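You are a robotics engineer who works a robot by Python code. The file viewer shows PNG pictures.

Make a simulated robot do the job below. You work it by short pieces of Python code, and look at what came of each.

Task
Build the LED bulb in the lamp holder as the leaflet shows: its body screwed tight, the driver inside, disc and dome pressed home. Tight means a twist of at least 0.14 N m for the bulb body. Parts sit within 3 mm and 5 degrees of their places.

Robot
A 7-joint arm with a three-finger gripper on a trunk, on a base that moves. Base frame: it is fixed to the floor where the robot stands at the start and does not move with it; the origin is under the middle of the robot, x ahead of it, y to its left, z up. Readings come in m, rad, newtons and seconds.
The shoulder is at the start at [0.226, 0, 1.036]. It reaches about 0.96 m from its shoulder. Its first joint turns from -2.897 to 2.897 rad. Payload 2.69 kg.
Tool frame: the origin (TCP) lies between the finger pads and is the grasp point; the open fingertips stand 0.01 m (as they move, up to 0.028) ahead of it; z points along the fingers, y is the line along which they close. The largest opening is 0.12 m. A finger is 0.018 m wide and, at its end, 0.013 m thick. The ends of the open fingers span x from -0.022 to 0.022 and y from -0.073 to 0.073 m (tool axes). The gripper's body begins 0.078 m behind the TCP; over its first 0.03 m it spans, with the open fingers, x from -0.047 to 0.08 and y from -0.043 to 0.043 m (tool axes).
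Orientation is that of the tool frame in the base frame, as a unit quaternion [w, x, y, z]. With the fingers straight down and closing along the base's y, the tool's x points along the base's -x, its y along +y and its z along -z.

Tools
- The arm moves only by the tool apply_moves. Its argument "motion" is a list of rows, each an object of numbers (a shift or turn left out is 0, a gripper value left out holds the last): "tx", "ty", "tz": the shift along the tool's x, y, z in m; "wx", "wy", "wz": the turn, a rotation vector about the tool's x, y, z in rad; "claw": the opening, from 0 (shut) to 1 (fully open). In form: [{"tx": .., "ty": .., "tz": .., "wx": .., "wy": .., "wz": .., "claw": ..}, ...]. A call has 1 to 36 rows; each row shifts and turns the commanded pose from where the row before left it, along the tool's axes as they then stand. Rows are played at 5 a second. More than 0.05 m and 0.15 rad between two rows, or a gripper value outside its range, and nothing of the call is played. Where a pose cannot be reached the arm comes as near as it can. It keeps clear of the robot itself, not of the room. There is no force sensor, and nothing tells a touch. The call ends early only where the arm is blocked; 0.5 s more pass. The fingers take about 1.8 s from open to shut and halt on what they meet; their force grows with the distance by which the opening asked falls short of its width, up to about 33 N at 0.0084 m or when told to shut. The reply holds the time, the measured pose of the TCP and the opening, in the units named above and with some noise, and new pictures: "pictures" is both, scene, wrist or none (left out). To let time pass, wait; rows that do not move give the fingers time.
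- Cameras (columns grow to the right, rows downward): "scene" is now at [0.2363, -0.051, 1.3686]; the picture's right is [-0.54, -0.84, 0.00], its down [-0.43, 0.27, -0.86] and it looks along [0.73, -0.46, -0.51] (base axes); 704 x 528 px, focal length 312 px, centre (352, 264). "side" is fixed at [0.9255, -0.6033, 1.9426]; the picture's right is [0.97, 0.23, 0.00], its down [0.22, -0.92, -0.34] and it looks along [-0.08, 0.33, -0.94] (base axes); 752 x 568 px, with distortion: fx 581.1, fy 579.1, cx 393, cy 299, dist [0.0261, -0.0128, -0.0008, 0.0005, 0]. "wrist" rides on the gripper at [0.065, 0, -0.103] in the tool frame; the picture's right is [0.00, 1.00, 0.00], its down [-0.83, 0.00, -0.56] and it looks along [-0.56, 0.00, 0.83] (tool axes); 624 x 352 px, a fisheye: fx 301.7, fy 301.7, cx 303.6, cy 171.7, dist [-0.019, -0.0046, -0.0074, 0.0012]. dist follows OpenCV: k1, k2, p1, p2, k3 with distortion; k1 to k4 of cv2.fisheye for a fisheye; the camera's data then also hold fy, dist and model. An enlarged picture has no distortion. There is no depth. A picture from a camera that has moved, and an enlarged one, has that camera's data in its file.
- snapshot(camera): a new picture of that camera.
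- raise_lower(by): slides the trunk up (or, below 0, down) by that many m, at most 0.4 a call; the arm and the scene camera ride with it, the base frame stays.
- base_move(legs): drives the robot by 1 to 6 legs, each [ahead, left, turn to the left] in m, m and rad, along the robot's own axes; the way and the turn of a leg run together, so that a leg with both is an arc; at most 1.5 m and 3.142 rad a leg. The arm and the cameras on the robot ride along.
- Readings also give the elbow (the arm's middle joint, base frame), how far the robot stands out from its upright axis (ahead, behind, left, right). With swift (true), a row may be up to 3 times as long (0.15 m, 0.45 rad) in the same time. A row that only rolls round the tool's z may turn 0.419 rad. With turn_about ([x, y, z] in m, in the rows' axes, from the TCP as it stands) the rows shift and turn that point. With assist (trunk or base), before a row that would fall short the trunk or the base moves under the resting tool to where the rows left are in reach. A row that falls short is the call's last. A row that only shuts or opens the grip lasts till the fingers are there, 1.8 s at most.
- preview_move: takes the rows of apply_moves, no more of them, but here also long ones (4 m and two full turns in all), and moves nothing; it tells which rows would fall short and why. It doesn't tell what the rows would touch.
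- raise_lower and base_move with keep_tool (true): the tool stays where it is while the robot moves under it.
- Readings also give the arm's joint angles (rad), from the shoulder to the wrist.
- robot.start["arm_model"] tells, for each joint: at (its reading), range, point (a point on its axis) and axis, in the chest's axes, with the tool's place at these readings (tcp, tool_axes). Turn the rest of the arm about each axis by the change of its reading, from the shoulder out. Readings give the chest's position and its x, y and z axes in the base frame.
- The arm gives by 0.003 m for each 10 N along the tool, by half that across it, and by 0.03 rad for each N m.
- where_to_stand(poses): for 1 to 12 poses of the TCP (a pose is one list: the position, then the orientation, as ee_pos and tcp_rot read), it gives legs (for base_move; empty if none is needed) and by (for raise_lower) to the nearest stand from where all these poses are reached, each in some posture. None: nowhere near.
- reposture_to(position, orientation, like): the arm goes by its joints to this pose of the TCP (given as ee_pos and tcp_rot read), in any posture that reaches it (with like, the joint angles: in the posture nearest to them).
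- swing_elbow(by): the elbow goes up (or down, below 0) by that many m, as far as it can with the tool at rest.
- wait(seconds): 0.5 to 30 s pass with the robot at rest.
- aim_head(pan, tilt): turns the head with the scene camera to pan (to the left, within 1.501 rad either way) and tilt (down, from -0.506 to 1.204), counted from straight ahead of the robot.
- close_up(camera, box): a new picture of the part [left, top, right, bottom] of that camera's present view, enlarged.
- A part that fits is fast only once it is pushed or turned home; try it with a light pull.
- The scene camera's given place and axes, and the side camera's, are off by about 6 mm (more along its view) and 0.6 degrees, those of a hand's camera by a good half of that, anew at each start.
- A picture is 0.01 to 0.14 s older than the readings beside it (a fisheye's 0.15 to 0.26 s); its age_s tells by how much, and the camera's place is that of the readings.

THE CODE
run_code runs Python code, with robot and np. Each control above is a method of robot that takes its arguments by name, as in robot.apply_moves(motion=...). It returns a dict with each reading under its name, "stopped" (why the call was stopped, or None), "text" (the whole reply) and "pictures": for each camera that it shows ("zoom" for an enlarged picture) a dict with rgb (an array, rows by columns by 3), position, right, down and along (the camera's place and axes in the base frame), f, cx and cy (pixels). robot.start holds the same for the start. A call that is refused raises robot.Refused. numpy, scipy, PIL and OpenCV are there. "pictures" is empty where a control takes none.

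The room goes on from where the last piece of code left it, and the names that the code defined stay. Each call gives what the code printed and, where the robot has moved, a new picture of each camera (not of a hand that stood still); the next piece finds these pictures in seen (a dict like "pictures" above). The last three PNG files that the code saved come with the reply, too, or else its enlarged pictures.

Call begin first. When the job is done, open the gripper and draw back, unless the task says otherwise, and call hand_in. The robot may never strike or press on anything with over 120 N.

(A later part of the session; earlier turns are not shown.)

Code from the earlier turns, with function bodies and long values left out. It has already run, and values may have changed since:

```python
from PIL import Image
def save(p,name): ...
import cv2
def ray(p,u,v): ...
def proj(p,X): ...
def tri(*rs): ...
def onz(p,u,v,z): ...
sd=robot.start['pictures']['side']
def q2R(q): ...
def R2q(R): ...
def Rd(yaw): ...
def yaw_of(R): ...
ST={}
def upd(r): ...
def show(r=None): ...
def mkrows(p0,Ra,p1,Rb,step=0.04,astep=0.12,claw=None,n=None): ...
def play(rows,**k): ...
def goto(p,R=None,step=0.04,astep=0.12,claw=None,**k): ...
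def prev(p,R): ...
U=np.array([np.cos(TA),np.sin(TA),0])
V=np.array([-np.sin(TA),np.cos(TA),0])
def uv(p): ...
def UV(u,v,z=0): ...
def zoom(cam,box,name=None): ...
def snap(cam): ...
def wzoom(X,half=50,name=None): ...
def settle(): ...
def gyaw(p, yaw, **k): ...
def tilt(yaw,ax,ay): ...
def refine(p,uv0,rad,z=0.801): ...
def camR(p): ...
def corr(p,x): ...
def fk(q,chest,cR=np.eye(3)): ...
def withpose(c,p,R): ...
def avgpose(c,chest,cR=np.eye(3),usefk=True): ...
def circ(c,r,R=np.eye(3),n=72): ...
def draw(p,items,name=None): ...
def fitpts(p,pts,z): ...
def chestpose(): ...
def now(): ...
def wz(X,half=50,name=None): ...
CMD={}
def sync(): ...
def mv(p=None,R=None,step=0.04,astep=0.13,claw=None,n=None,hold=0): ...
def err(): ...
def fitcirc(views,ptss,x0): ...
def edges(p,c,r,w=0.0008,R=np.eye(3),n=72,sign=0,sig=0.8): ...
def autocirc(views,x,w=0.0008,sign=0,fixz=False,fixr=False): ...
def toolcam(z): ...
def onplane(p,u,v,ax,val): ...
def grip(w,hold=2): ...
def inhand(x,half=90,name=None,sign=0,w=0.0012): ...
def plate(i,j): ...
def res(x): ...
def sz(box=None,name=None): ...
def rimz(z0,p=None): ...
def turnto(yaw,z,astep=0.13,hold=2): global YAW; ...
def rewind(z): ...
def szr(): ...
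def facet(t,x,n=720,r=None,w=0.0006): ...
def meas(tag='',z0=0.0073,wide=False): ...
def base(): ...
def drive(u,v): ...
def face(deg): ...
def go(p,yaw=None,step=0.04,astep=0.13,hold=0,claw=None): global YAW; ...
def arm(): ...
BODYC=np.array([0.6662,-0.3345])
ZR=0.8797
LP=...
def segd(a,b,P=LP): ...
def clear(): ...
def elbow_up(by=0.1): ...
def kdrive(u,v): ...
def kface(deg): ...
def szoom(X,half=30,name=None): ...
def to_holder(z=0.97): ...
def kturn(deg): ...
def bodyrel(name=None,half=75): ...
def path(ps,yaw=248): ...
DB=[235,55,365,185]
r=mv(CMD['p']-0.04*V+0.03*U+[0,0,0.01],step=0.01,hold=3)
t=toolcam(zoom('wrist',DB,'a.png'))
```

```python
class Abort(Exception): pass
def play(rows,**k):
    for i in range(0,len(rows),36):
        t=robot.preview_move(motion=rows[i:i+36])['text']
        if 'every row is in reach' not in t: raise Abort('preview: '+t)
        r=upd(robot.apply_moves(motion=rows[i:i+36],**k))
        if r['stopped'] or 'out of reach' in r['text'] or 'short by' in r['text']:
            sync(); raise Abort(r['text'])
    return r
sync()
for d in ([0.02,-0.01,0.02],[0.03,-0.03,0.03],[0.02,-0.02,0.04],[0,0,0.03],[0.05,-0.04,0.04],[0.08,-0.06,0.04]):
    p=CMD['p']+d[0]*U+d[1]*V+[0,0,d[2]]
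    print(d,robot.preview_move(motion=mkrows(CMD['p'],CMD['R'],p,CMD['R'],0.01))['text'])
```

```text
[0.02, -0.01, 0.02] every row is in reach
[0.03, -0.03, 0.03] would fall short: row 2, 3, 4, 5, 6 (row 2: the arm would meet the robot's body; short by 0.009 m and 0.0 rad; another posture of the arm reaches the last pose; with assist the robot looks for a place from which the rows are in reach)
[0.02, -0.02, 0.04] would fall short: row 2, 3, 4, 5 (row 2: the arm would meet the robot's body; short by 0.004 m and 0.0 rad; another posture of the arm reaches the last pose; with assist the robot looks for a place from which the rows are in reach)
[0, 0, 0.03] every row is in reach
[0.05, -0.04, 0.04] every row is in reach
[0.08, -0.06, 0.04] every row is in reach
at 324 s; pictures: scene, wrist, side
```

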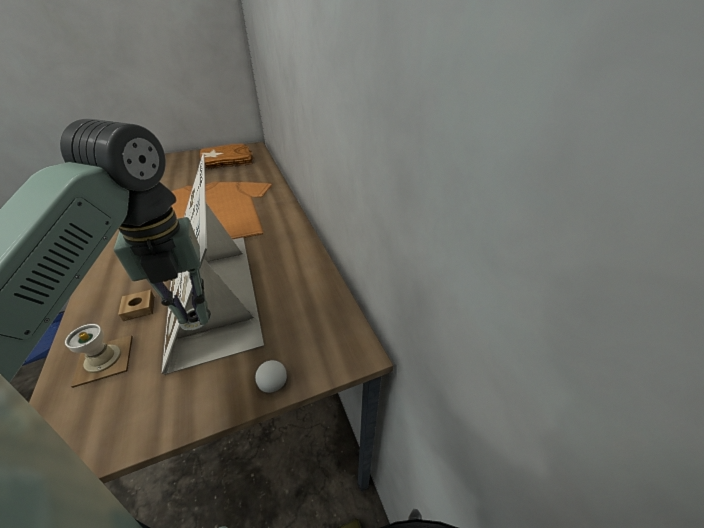

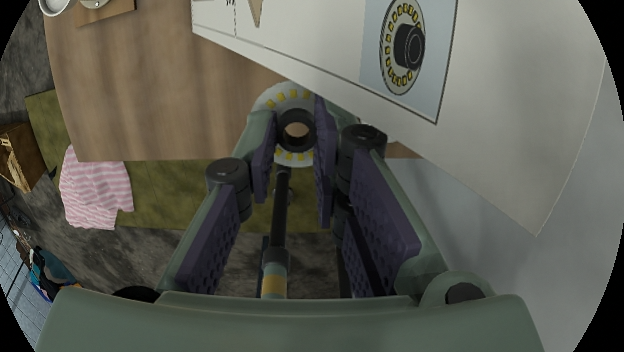

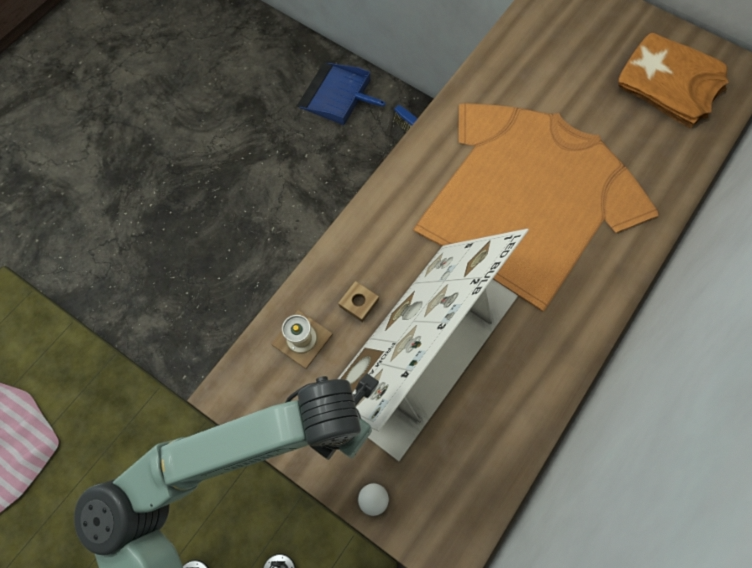

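```python
mv(CMD['p']+[0,0,0.025],step=0.01); clear()
mv(CMD['p']+0.06*U-0.04*V+[0,0,0.015],step=0.015); clear()
YAW=np.radians(248)
go(UV(0.5,0.0,1.035),248,step=0.03,hold=2); clear(); err()
s=snap('side')
t=toolcam(zoom('wrist',DB,'a.png'))
k=zoom('side',[300,200,560,490],'b.png')
```

```text
Traceback (most recent call last):
  File "code63", line 2, in <module>
    mv(CMD['p']+[0,0,0.025],step=0.01); clear()
    ~~^^^^^^^^^^^^^^^^^^^^^^^^^^^^^^^^
  File "code16", line 21, in mv
    r=play(rows)
  File "code62", line 9, in play
    sync(); raise Abort(r['text'])
            ^^^^^^^^^^^^^^^^^^^^^^
Abort: time_s: 324.7
ee_pos: [0.8215, -0.5162, 1.0048]
tcp_rot: [0.001, 0.83, 0.558, 0.001]
finger_gap: 0.019
joint angles: [-2.101, 1.663, 1.1, 1.791, 1.361, 2.002, -0.689]
elbow: [0.5519, -0.6999, 1.0825]
joints allow a turn about the tool's z of: [3.665, 0.0]
trunk travel left (down, up): [-0.607, 0.006]
robot x, y, heading: [0.5592, -1.0352, 0.258]
stands out: [0.439, 0.306, 0.512, 0.306]
chest position: [0.6855, -1.0007, 1.0322]
chest axes: [[0.9683, 0.25, 0.0001], [-0.25, 0.9683, 0.0001], [-0.0001, -0.0001, 1.0]]
head pan, tilt: [0.552, 0.7]
stopped in row 3: the arm was blocked (arm near the robot's body); the commanded pose is now the measured one
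at 325 s; pictures: scene, wrist, side
```

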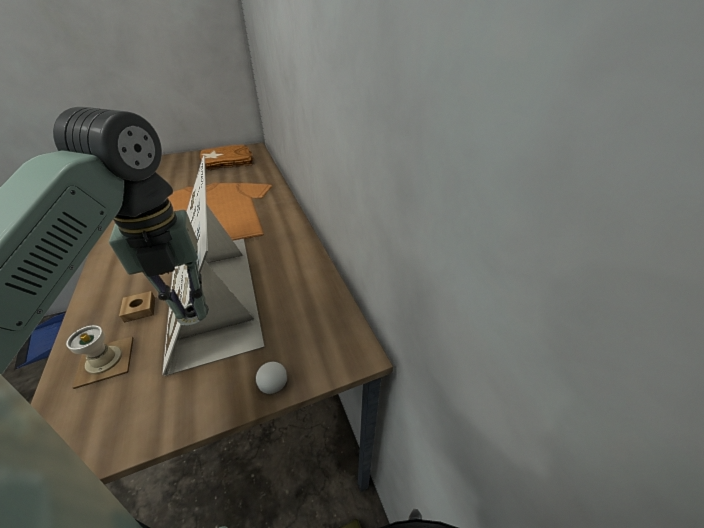

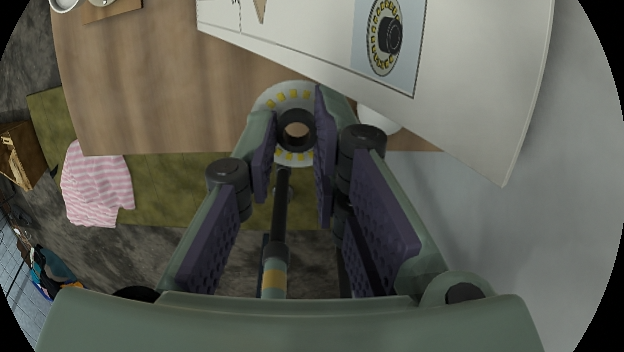

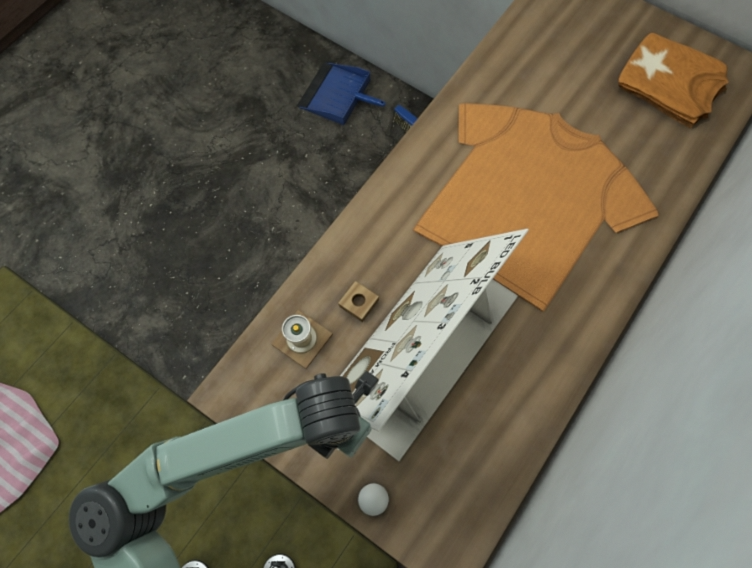

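```python
sync()
mv(CMD['p']+0.06*U-0.025*V+[0,0,0.005],step=0.012); clear()
YAW=np.radians(248)
go(UV(0.5,0.01,1.03),248,step=0.025,hold=2); clear(); err()
t=toolcam(zoom('wrist',DB,'a.png'))
k=zoom('side',[300,200,560,490],'b.png')
```

```text
tool [0.3759 0.0936] 1.0093 elbow [ 0.1454 -0.1543] 1.124 {'upper': np.float64(0.299), 'fore': np.float64(0.128), 'wrist': np.float64(-0.006)} q2 1.794 q7 -0.843
tool [0.5007 0.0109] 1.0309 elbow [ 0.1791 -0.1344] 1.1821 {'upper': np.float64(0.285), 'fore': np.float64(0.193), 'wrist': np.float64(0.128)} q2 1.939 q7 -1.23
act [ 0.953  -0.6855  1.031 ] err mm [1.6349 0.0607 0.9815] mrad [ 1.0982 -3.1969 -2.6742] gap 0.019 q7 -1.23
at 328 s; pictures: scene, wrist, side, a.png, b.png
```

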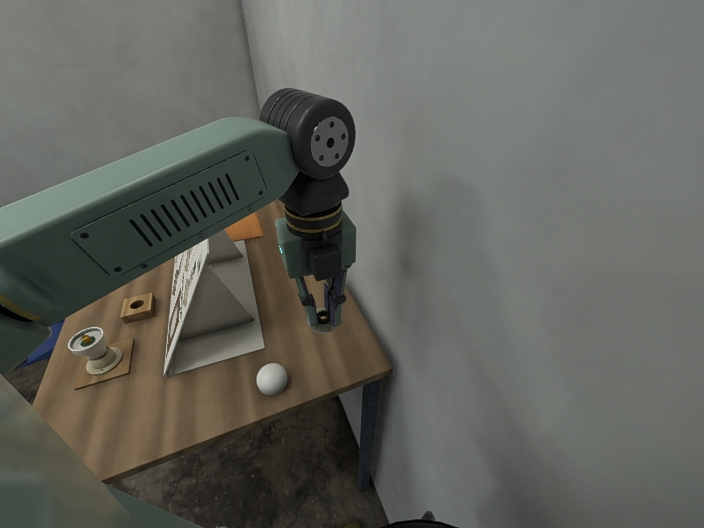

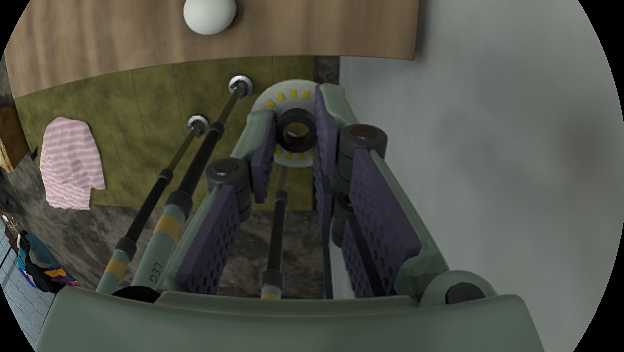

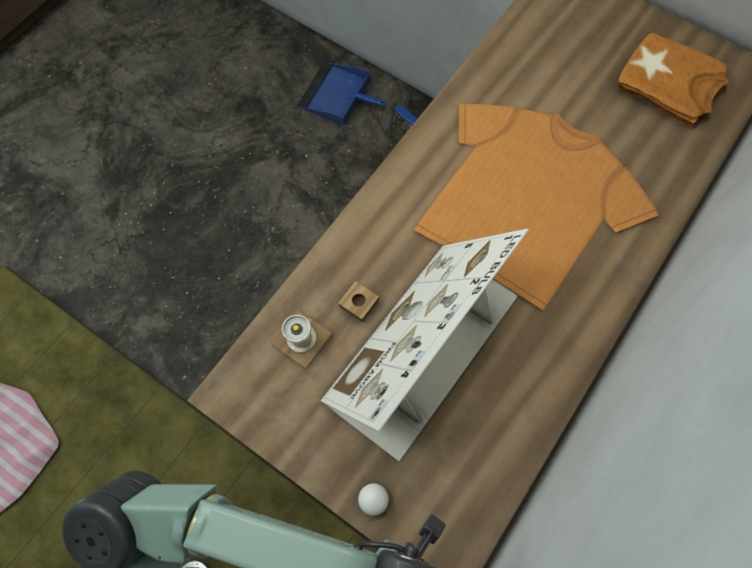

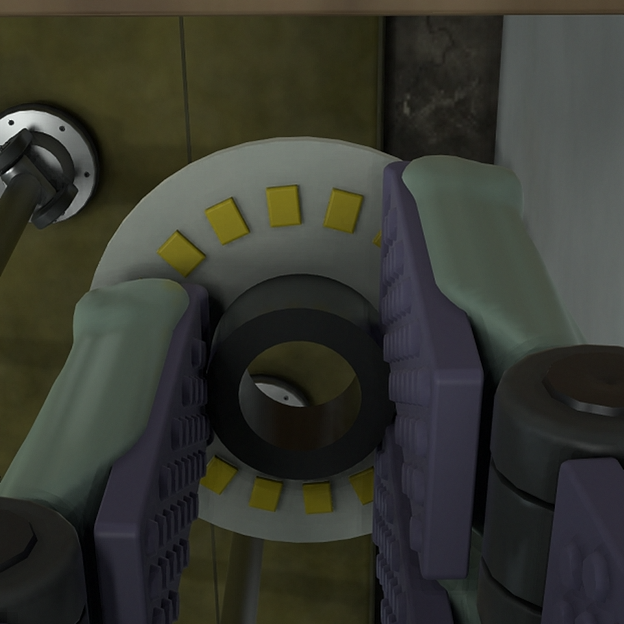

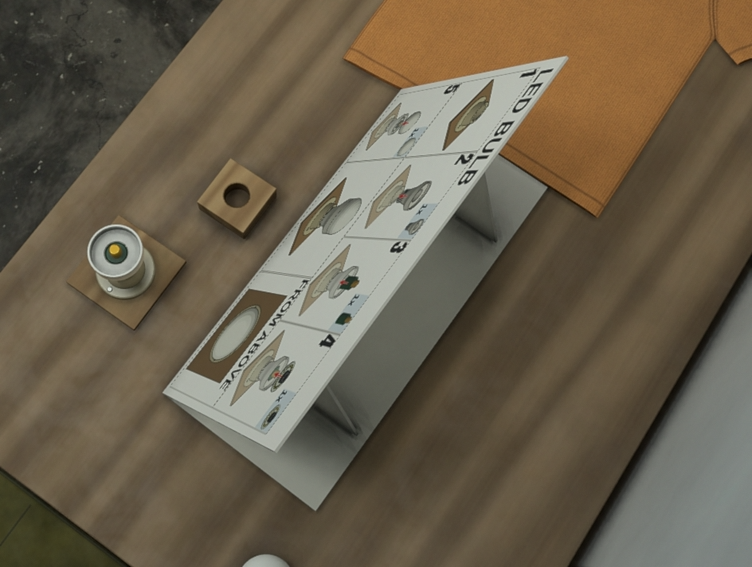

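```python
print('leaflet shift',onz(sd,399.5,461,0.797)-onz(sd,397,467,0.797),onz(sd,321,401,0.8)-onz(sd,319,407,0.8))
LP=LP+0.013*V
go(UV(0.495,-0.015,1.035),hold=1); clear()
r=face(57); clear()
if not r['stopped']: r=face(76); clear()
print(r['text']); sync(); YAW=yaw_of(CMD['R'])%(2*np.pi); print(np.degrees(YAW))
upd(robot.aim_head(pan=0.45,tilt=0.7))
```

```text
leaflet shift [0.0021 0.0118 0.    ] [0.0006 0.0122 0.    ]
tool [ 0.4962 -0.0151] 1.036 elbow [ 0.1724 -0.1402] 1.1716 {'upper': np.float64(0.29), 'fore': np.float64(0.208), 'wrist': np.float64(0.145)} q2 1.909 q7 -1.281
at uv [ 0.2721 -0.4567] hdg 56.5 None t 330.8
tool [0.3305 0.0361] 1.0358 elbow [ 0.0686 -0.1927] 1.1706 {'upper': np.float64(0.324), 'fore': np.float64(0.18), 'wrist': np.float64(0.065)} q2 1.909 q7 -1.281
at uv [ 0.2739 -0.4563] hdg 75.9 None t 332.4
tool [0.1643 0.0271] 1.0359 elbow [-0.0067 -0.2768] 1.1757 {'upper': np.float64(0.312), 'fore': np.float64(0.262), 'wrist': np.float64(0.179)} q2 1.909 q7 -1.281
time_s: 332.4
ee_pos: [0.6465, -0.5439, 1.0359]
tcp_rot: [0.002, 0.591, 0.807, -0.001]
finger_gap: 0.019
joint angles: [-2.018, 1.909, 1.004, 2.197, 0.949, 1.789, -1.281]
elbow: [0.3741, -0.7616, 1.1757]
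trunk travel left (down, up): [-0.614, 0.0]
robot x, y, heading: [0.567, -1.0332, 0.941]
stands out: [0.506, 0.306, 0.389, 0.306]
chest position: [0.6386, -0.931, 1.0361]
chest axes: [[0.588, 0.8089, 0.0], [-0.8089, 0.588, 0.0001], [0.0001, 0.0, 1.0]]
head pan, tilt: [0.552, 0.7]
287.466750893204
at 333 s; pictures: scene, wrist, side
```

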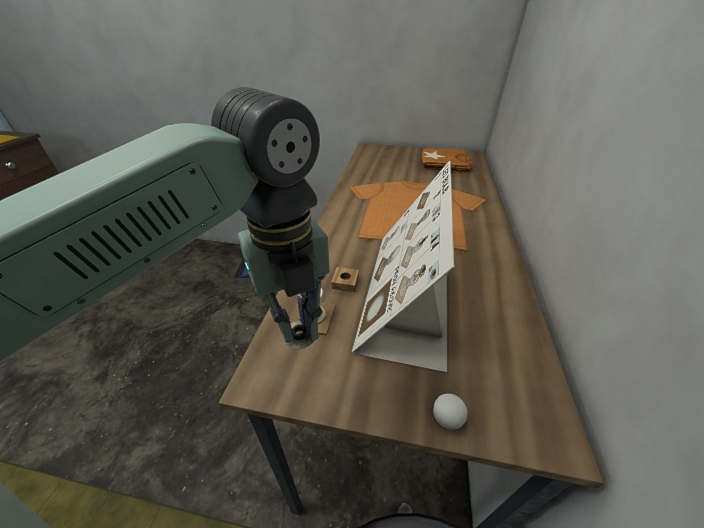

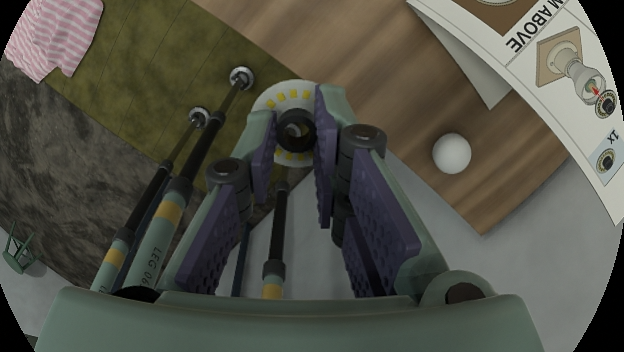

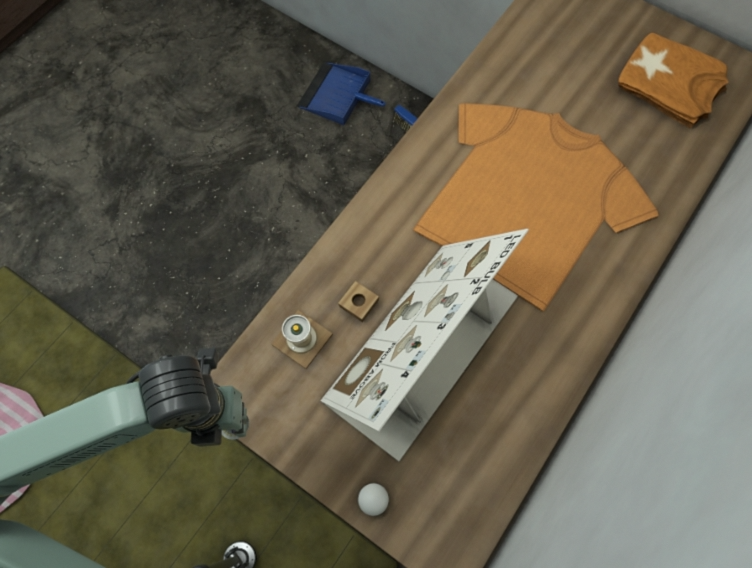

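```python
go(UV(0.106,0.2,1.0),273); clear()
go([*BODYC,0.95],273,hold=2); err(); sync(); go([*BODYC,0.935],273,step=0.01,hold=3); err()
t=toolcam(zoom('wrist',DB)); print('hub',fitpts(t,[(205,393),(396,393),(301,309),(301,477)],0.0215),'hole',fitpts(t,[(239,396),(361,396),(300,341),(300,451)],0.0215))
rel,zz=bodyrel('a.png')
s=szoom([*BODYC,0.89],26,'b.png')
```

```text
tool [0.1042 0.2025] 1.0012 elbow [ 0.001  -0.1347] 1.1515 {'upper': np.float64(0.302), 'fore': np.float64(0.267), 'wrist': np.float64(0.186)} q2 1.873 q7 -0.834
act [ 0.6655 -0.3317  0.9504] err mm [-0.7124  2.801   0.4344] mrad [ 0.0936  3.3891 -3.2636] gap 0.019 q7 -0.824
act [ 0.6661 -0.3361  0.9363] err mm [-0.0841 -1.6108  1.3138] mrad [ 0.8075 -5.9765  7.0169] gap 0.019 q7 -0.845
hub (array([-0.0009,  0.0007]), np.float64(0.009929749392295406)) hole (array([-0.001 ,  0.0006]), np.float64(0.006430338587447995))
body rim (array([ 0.6658, -0.3343,  0.8797,  0.0272]), np.float64(0.04773220264803722), 48) in tool [ 0.0018 -0.0005  0.0566]
at 337 s; pictures: scene, wrist, side, a.png, b.png
```

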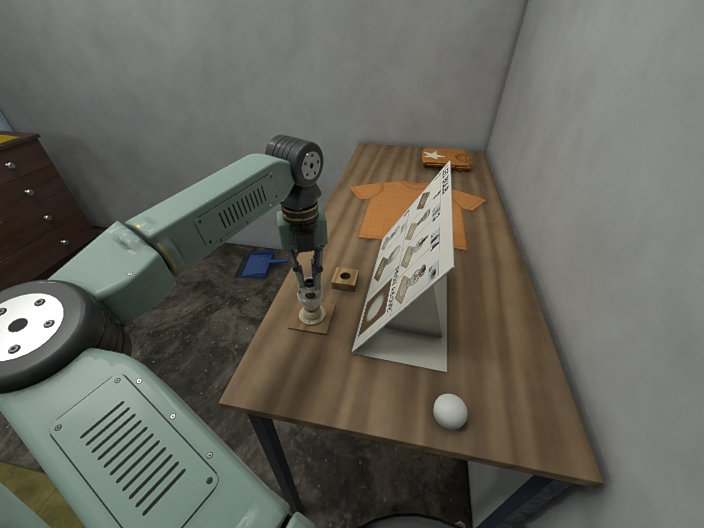

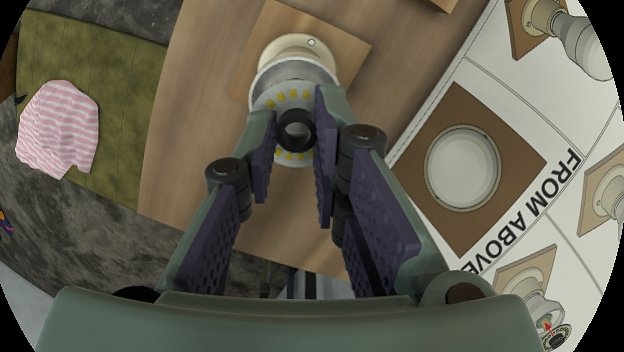

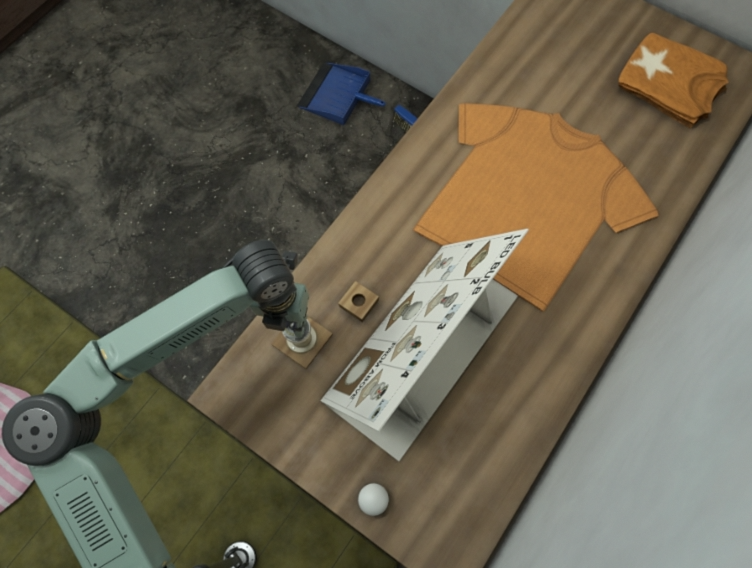

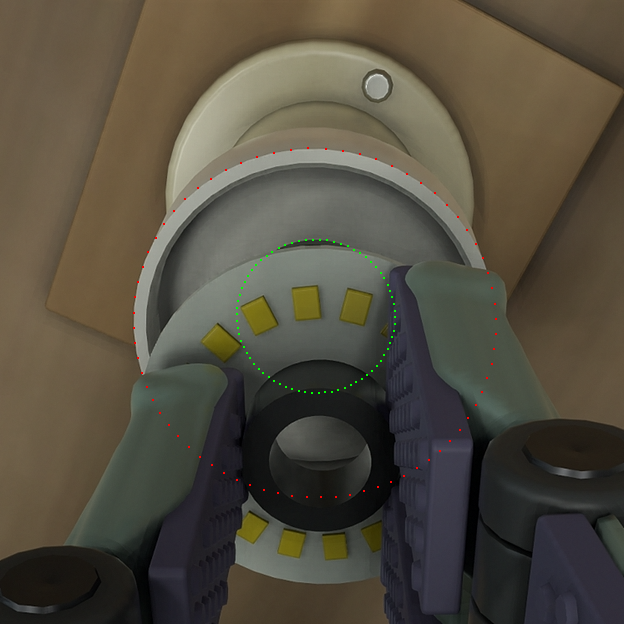

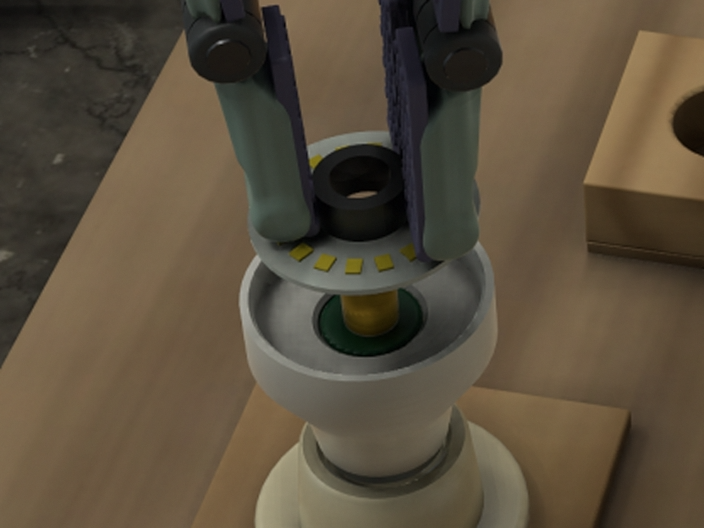

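```python
DH=np.array([-0.0008,0.0007])
mv(CMD['p']+CMD['R']@[rel[0]-DH[0],rel[1]-DH[1],0]+[0,0,-0.016],step=0.005,hold=3); err()
rel,zz=bodyrel('a.png')
s=szoom([*BODYC,0.89],22,'b.png')
```

```text
act [ 0.6648 -0.3339  0.9187] err mm [-0.0092 -1.9346 -0.3254] mrad [ 1.0509 -5.0423  6.0232] gap 0.019 q7 -0.843
body rim (array([ 0.6659, -0.3345,  0.8797,  0.0272]), np.float64(0.07439807323183015), 41) in tool [-0.0008  0.0009  0.039 ]
at 338 s; pictures: scene, wrist, side, a.png, b.png
```

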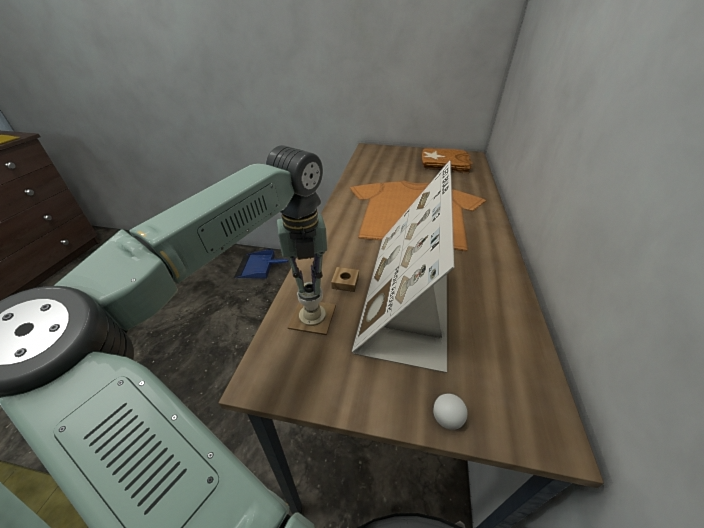

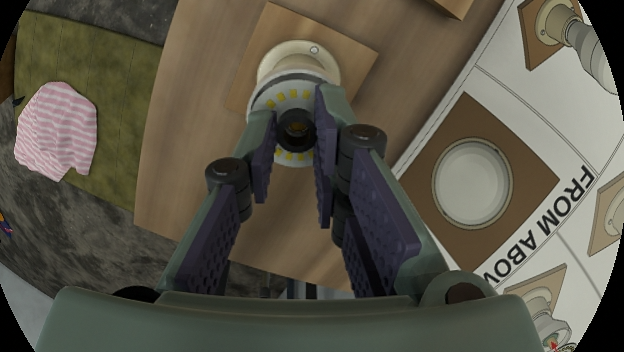

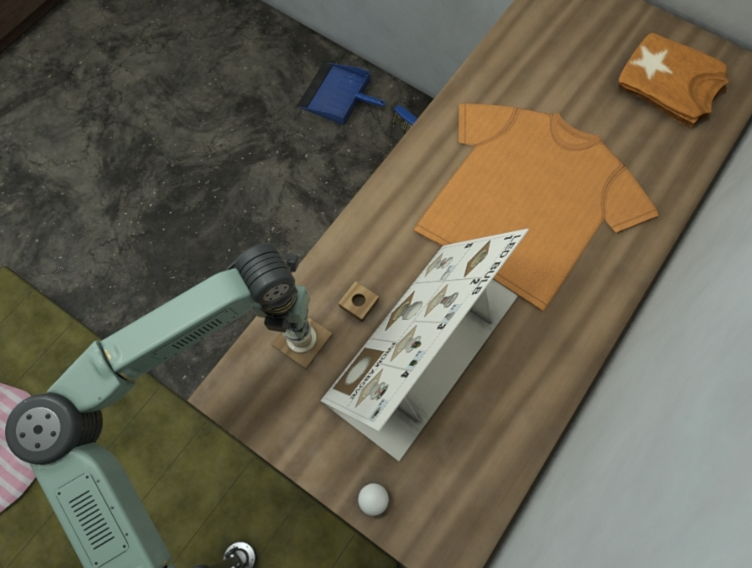

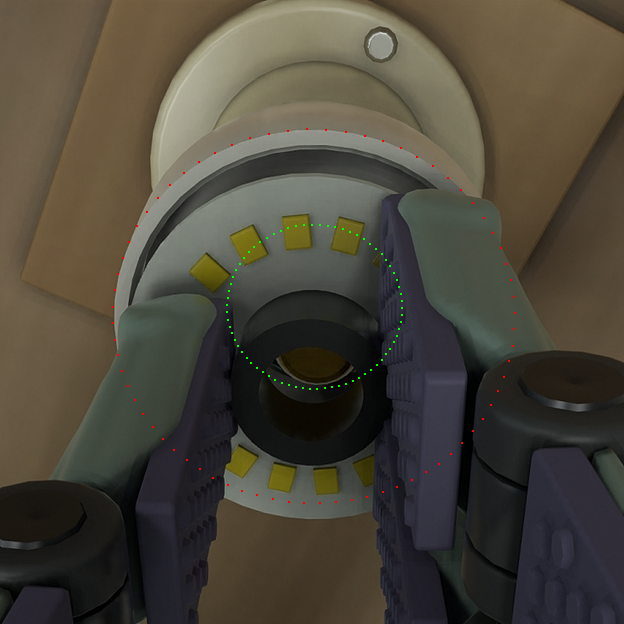

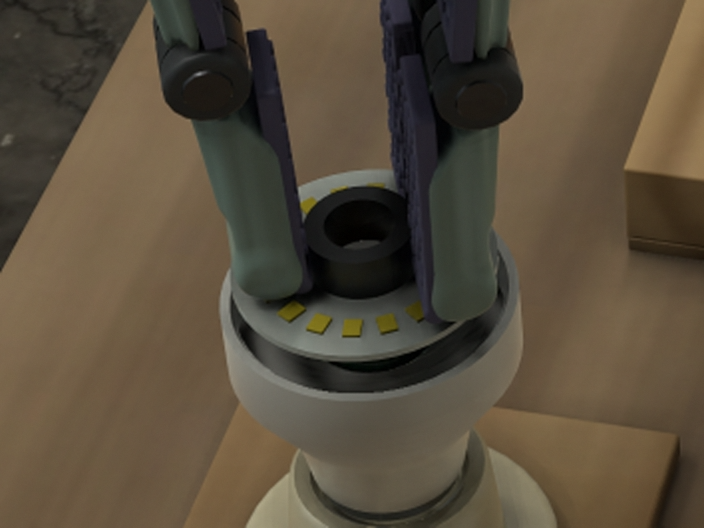

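```python
ims=[];ws=[]
for dz in (0.005,0.0055):
    mv(CMD['p']+[0,0,-dz],step=0.002,hold=3); p,R=err()
    ims.append(szoom([*BODYC,0.89],22)['rgb'][:,130:570]); ws.append(zoom('wrist',DB)['rgb'])
    if p[2]-CMD['p'][2]>0.0022: print('contact?'); break
Image.fromarray(np.hstack(ims)).save('a.png'); Image.fromarray(np.hstack(ws)).save('b.png')
```

```text
act [ 0.6658 -0.3336  0.9142] err mm [ 0.983  -1.6487  0.1713] mrad [ 0.9734 -5.2546  6.5042] gap 0.019 q7 -0.846
act [ 0.6656 -0.3341  0.9089] err mm [ 0.7823 -2.1895  0.4212] mrad [ 0.1114 -5.1364  6.4874] gap 0.019 q7 -0.848
at 341 s; pictures: scene, wrist, side, a.png, b.png
```

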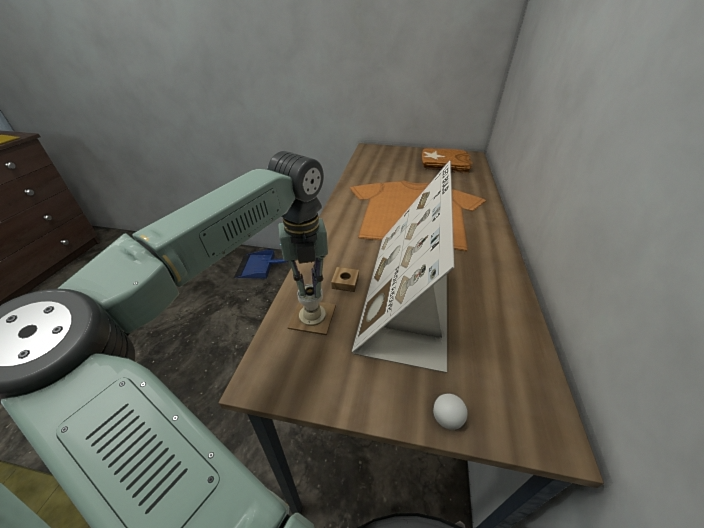

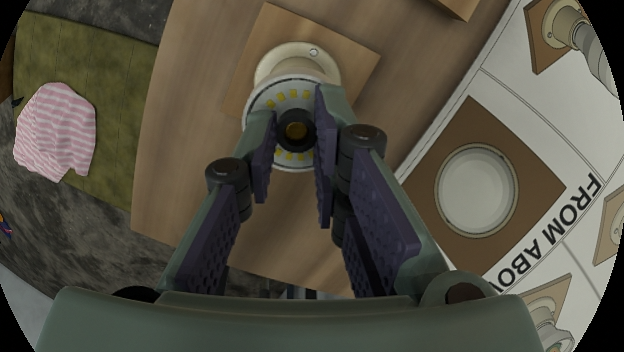

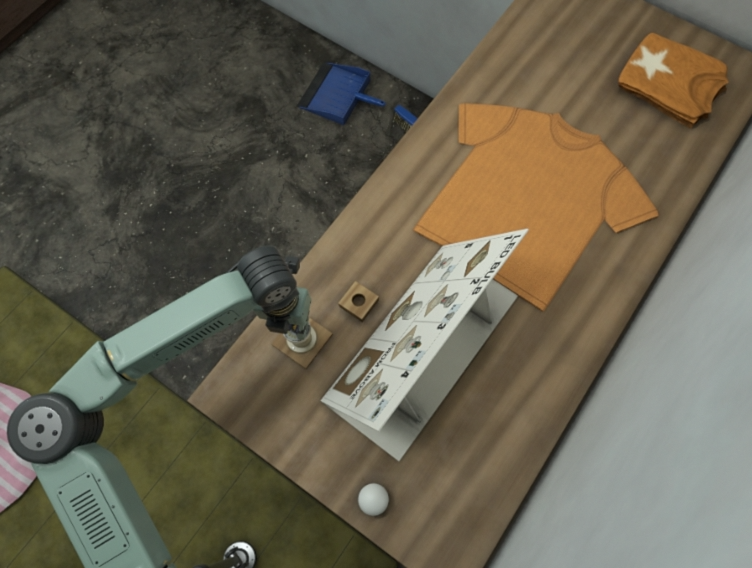

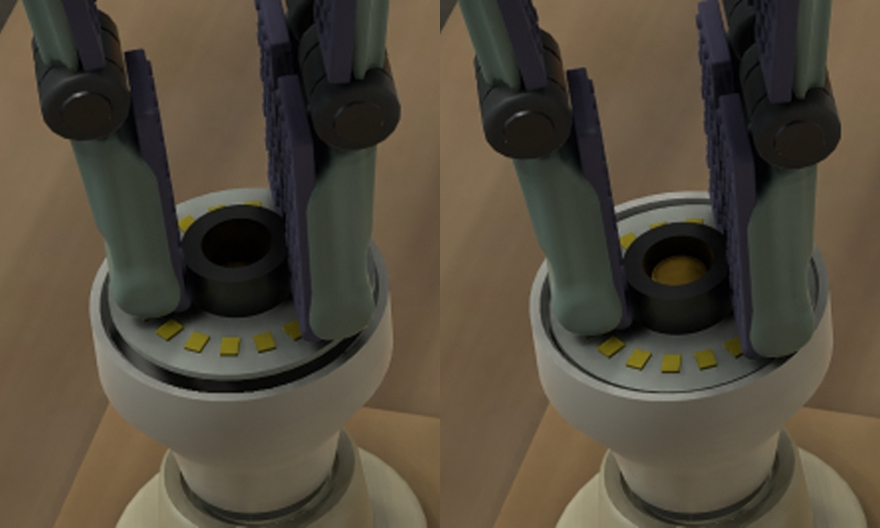

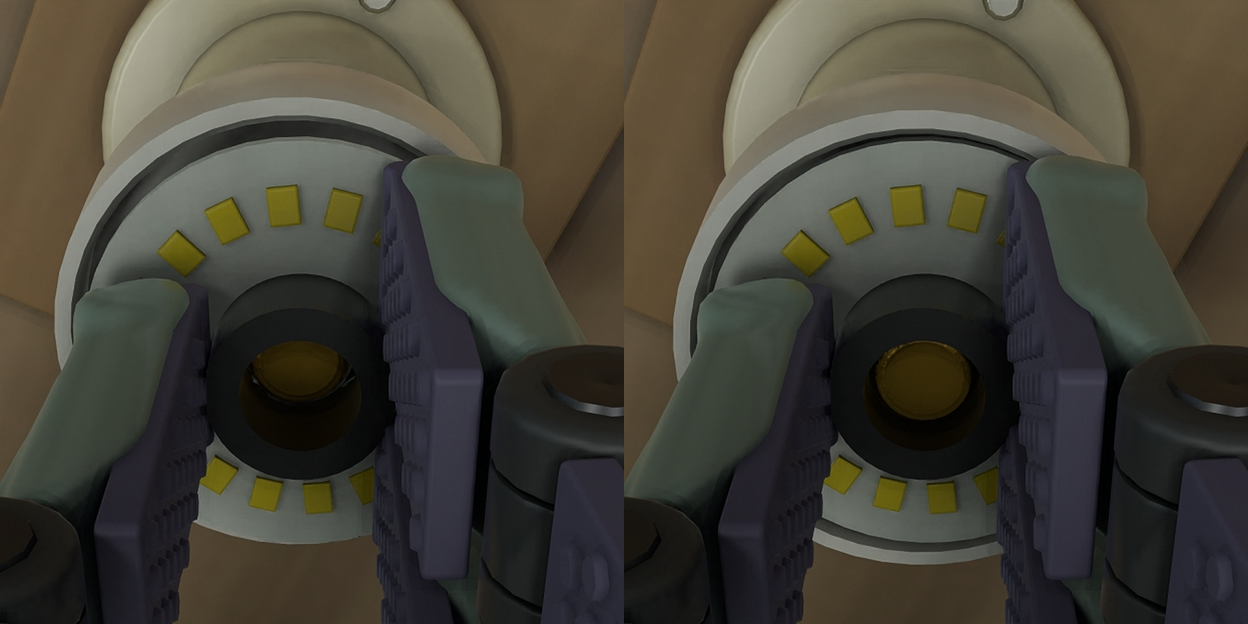

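```python
grip(0.025,1); grip(0.035,0)
mv(CMD['p']+[0,0,0.025],step=0.01,claw=0.07/0.12,hold=5); err()
rel,zz=bodyrel(None); save(zz,'a.png'); D0=zz
s=szoom([*BODYC,0.88],20,'b.png'); S0=s
```

```text
asked 0.025 gap 0.025 None
asked 0.035 gap 0.0349 None
act [ 0.6669 -0.3344  0.9333] err mm [ 2.0656 -2.4689 -0.1556] mrad [-0.0092 -4.6766  6.7091] gap 0.0697 q7 -0.843
body rim (array([ 0.6663, -0.3345,  0.8797,  0.0272]), np.float64(0.1025462548846761), 74) in tool [-0.     -0.0008  0.0536]
at 344 s; pictures: scene, wrist, side, a.png, b.png
```

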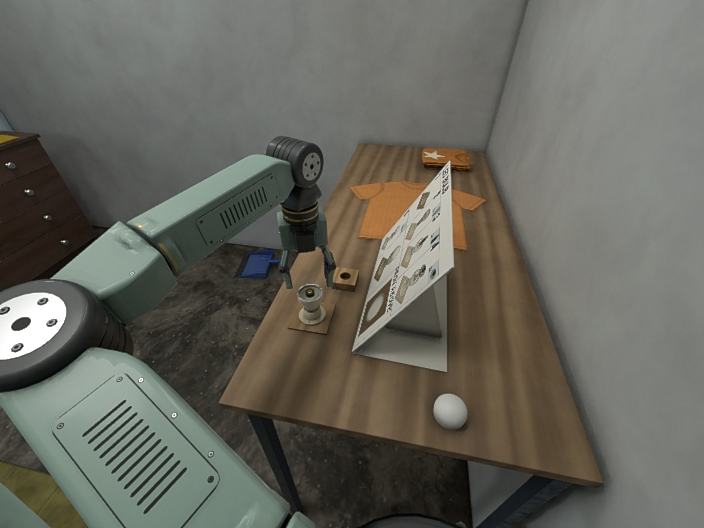

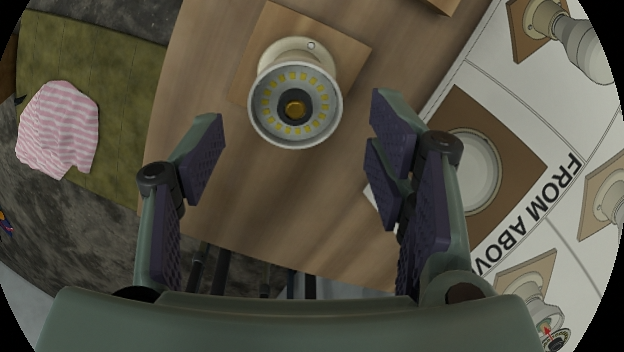

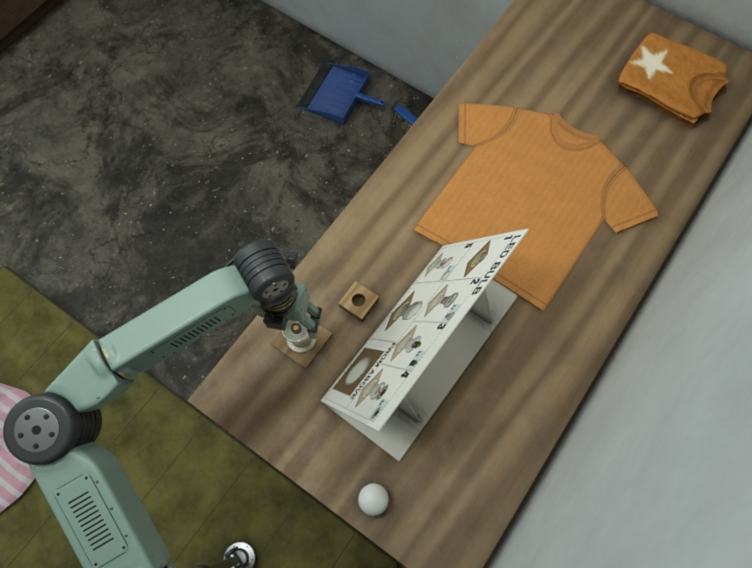

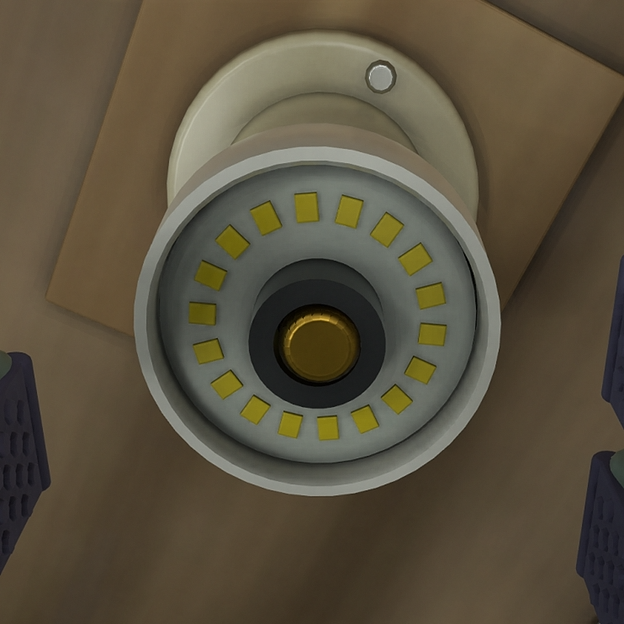

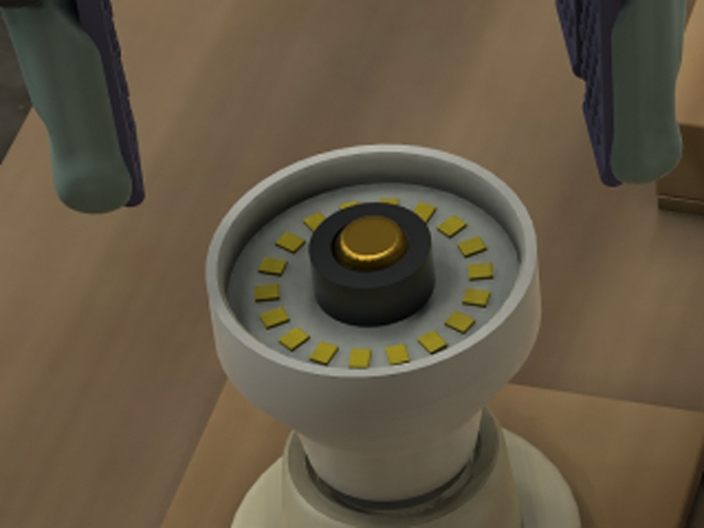

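```python
def alignscene(s,guess):
    # shift the picture so that the body's rim matches its known place
    e=np.array(guess)-proj(s,[*BODYC,ZR])[0]; s=dict(s); s['cx']+=e[0]; s['cy']+=e[1]
    for i in range(2):
        x=autocirc([s],[*BODYC,ZR,0.0272],w=0.0008,fixr=True,fixz=True); e=proj(s,x[0][:3])[0]-proj(s,[*BODYC,ZR])[0]; s['cx']+=e[0]; s['cy']+=e[1]
    return s
def alignwrist(z):
    z=dict(z); x=autocirc([z],[*BODYC,ZR,0.0272],w=0.0012,fixr=True,fixz=True); z['position']=z['position']+np.r_[BODYC-x[0][:2],0]; return z
def leds(p):
    rgb=p['rgb'].astype(float); m=((rgb[...,1]-rgb[...,2]>55)&(rgb[...,0]-rgb[...,1]<25)).astype(np.uint8)
    n,lab,st,cen=cv2.connectedComponentsWithStats(m); A=st[1:,4]; med=np.median(A[A>100]); return [c for c,a in zip(cen[1:],A) if 0.75*med<a<1.4*med]
def dischgt(z,s,guess):
    z=alignwrist(z); s=alignscene(s,guess); x,e=fitcirc([z,s],[leds(z),leds(s)],[*BODYC,0.874,0.018]); print('LED ring',x,'rms',e,'below rim mm',(ZR-x[2])*1000,len(leds(z)),len(leds(s))); return z,s
z0,s0=dischgt(D0,S0,(372,260))
print('hub top',fitcirc([z0,s0],[[(248,343),(385,344),(316,280),(317,408)],[(309,246),(432,242),(370,201),(372,287)]],[*BODYC,0.883,0.01]))
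print('pin top',tri(ray(z0,319,347),ray(s0,370,236)))
mv(CMD['p']+CMD['R']@[rel[0],rel[1]-0.0005,0]+[0,0,-0.017],step=0.005,claw=0.012/0.12,hold=8); err()
rel,zz=bodyrel('a.png'); s=szoom([*BODYC,0.885],20,'b.png')
```

```text
LED ring [ 0.6662 -0.3346  0.8743  0.0176] rms 0.05884150742162636 below rim mm 5.352081059927016 18 15
hub top (array([ 0.6663, -0.3347,  0.8829,  0.01  ]), np.float64(0.1073756528499667))
pin top (array([ 0.6665, -0.3343,  0.8842]), [2.5959002673773556e-05, 2.5959002673597207e-05])
act [ 0.6649 -0.3343  0.9162] err mm [ 1.3647 -2.3309 -0.3242] mrad [-0.9906 -4.072   7.0137] gap 0.012 q7 -0.843
body rim (array([ 0.6661, -0.335 ,  0.8797,  0.0272]), np.float64(0.10569481845936965), 52) in tool [-0.0007  0.0011  0.0365]
at 347 s; pictures: scene, wrist, side, a.png, b.png
```

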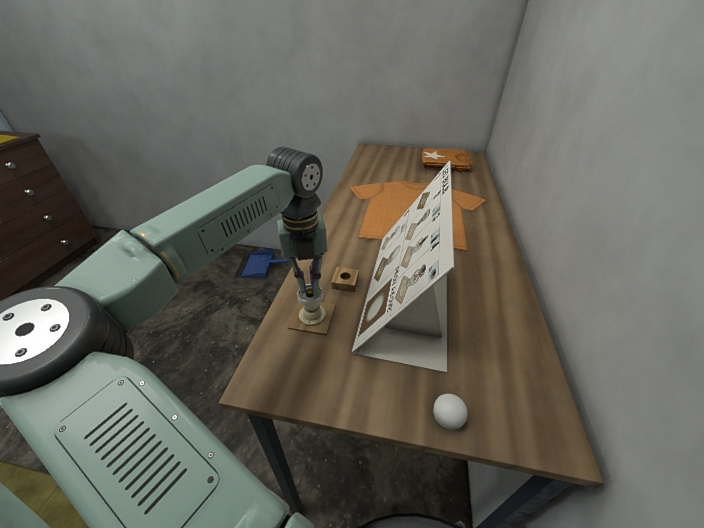

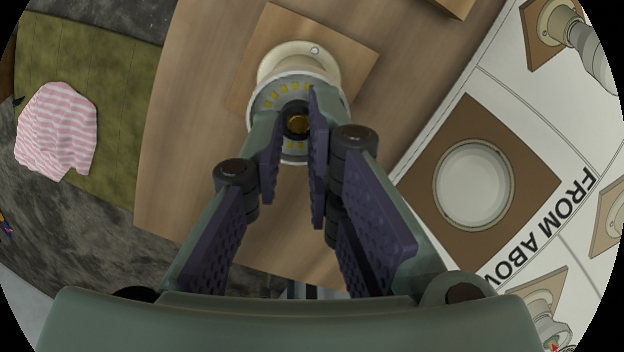

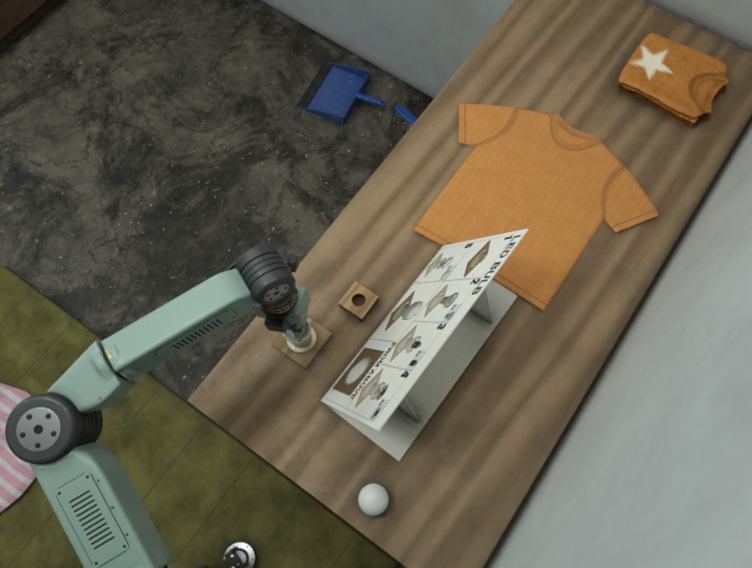

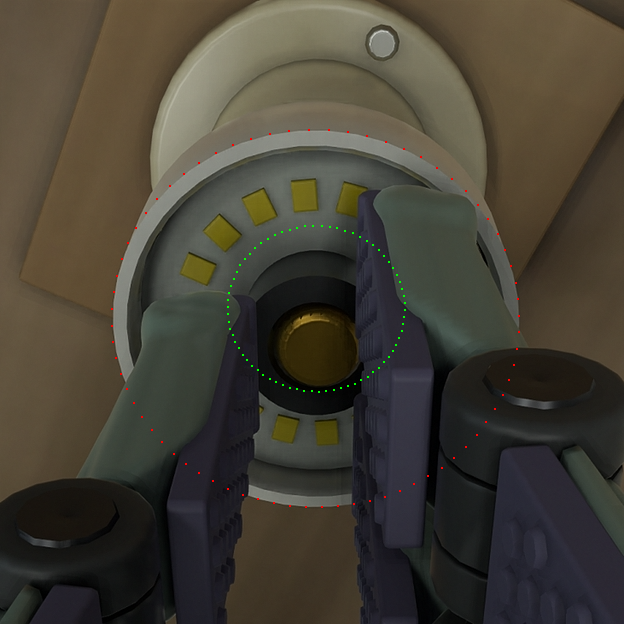

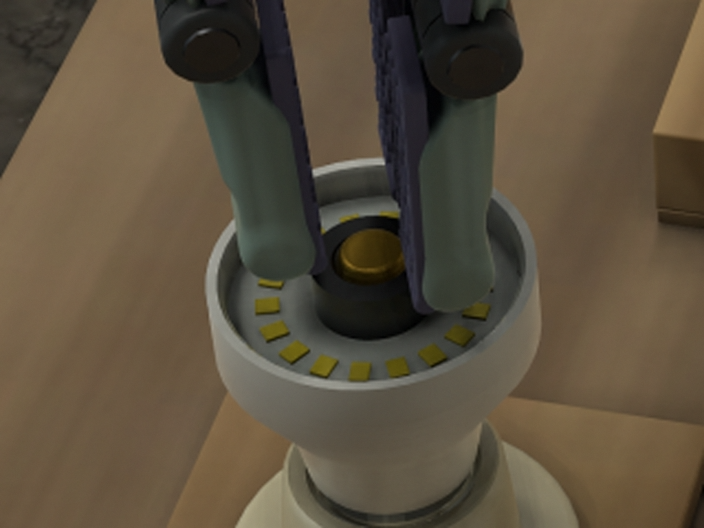

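```python
mv(CMD['p']+CMD['R']@[-0.0007,0.0005,0]+[0,0,-0.004],step=0.002,hold=2); p,R=err(); e0=p[2]-CMD['p'][2]
ims=[]
for dz in (0.004,0.003,0.003):
    mv(CMD['p']+[0,0,-dz],step=0.001,hold=3); p,R=err(); print('force ~',(p[2]-CMD['p'][2])/0.0003)
    ims.append(szoom([*BODYC,0.885],20)['rgb'][:,130:570])
Image.fromarray(np.hstack(ims)).save('a.png')
zoom('wrist',DB,'b.png')
```

```text
act [ 0.6654 -0.3339  0.9125] err mm [ 1.3999 -1.1961  0.0173] mrad [-0.5526 -3.757   6.3418] gap 0.012 q7 -0.845
act [ 0.6651 -0.3347  0.9104] err mm [ 1.0717 -1.9789  1.9009] mrad [ 0.3096 -4.0633  5.9843] gap 0.012 q7 -0.846
force ~ 6.336397405368363
act [ 0.6652 -0.3349  0.9102] err mm [ 1.2008 -2.1865  4.692 ] mrad [ 2.2471 -4.335   6.0997] gap 0.012 q7 -0.848
force ~ 15.639912377520828
act [ 0.6651 -0.335   0.9103] err mm [ 1.0709 -2.3404  7.7721] mrad [ 3.4983 -6.5415  4.5831] gap 0.012 q7 -0.846
force ~ 25.90685905378032
at 353 s; pictures: scene, wrist, side, a.png, b.png
```

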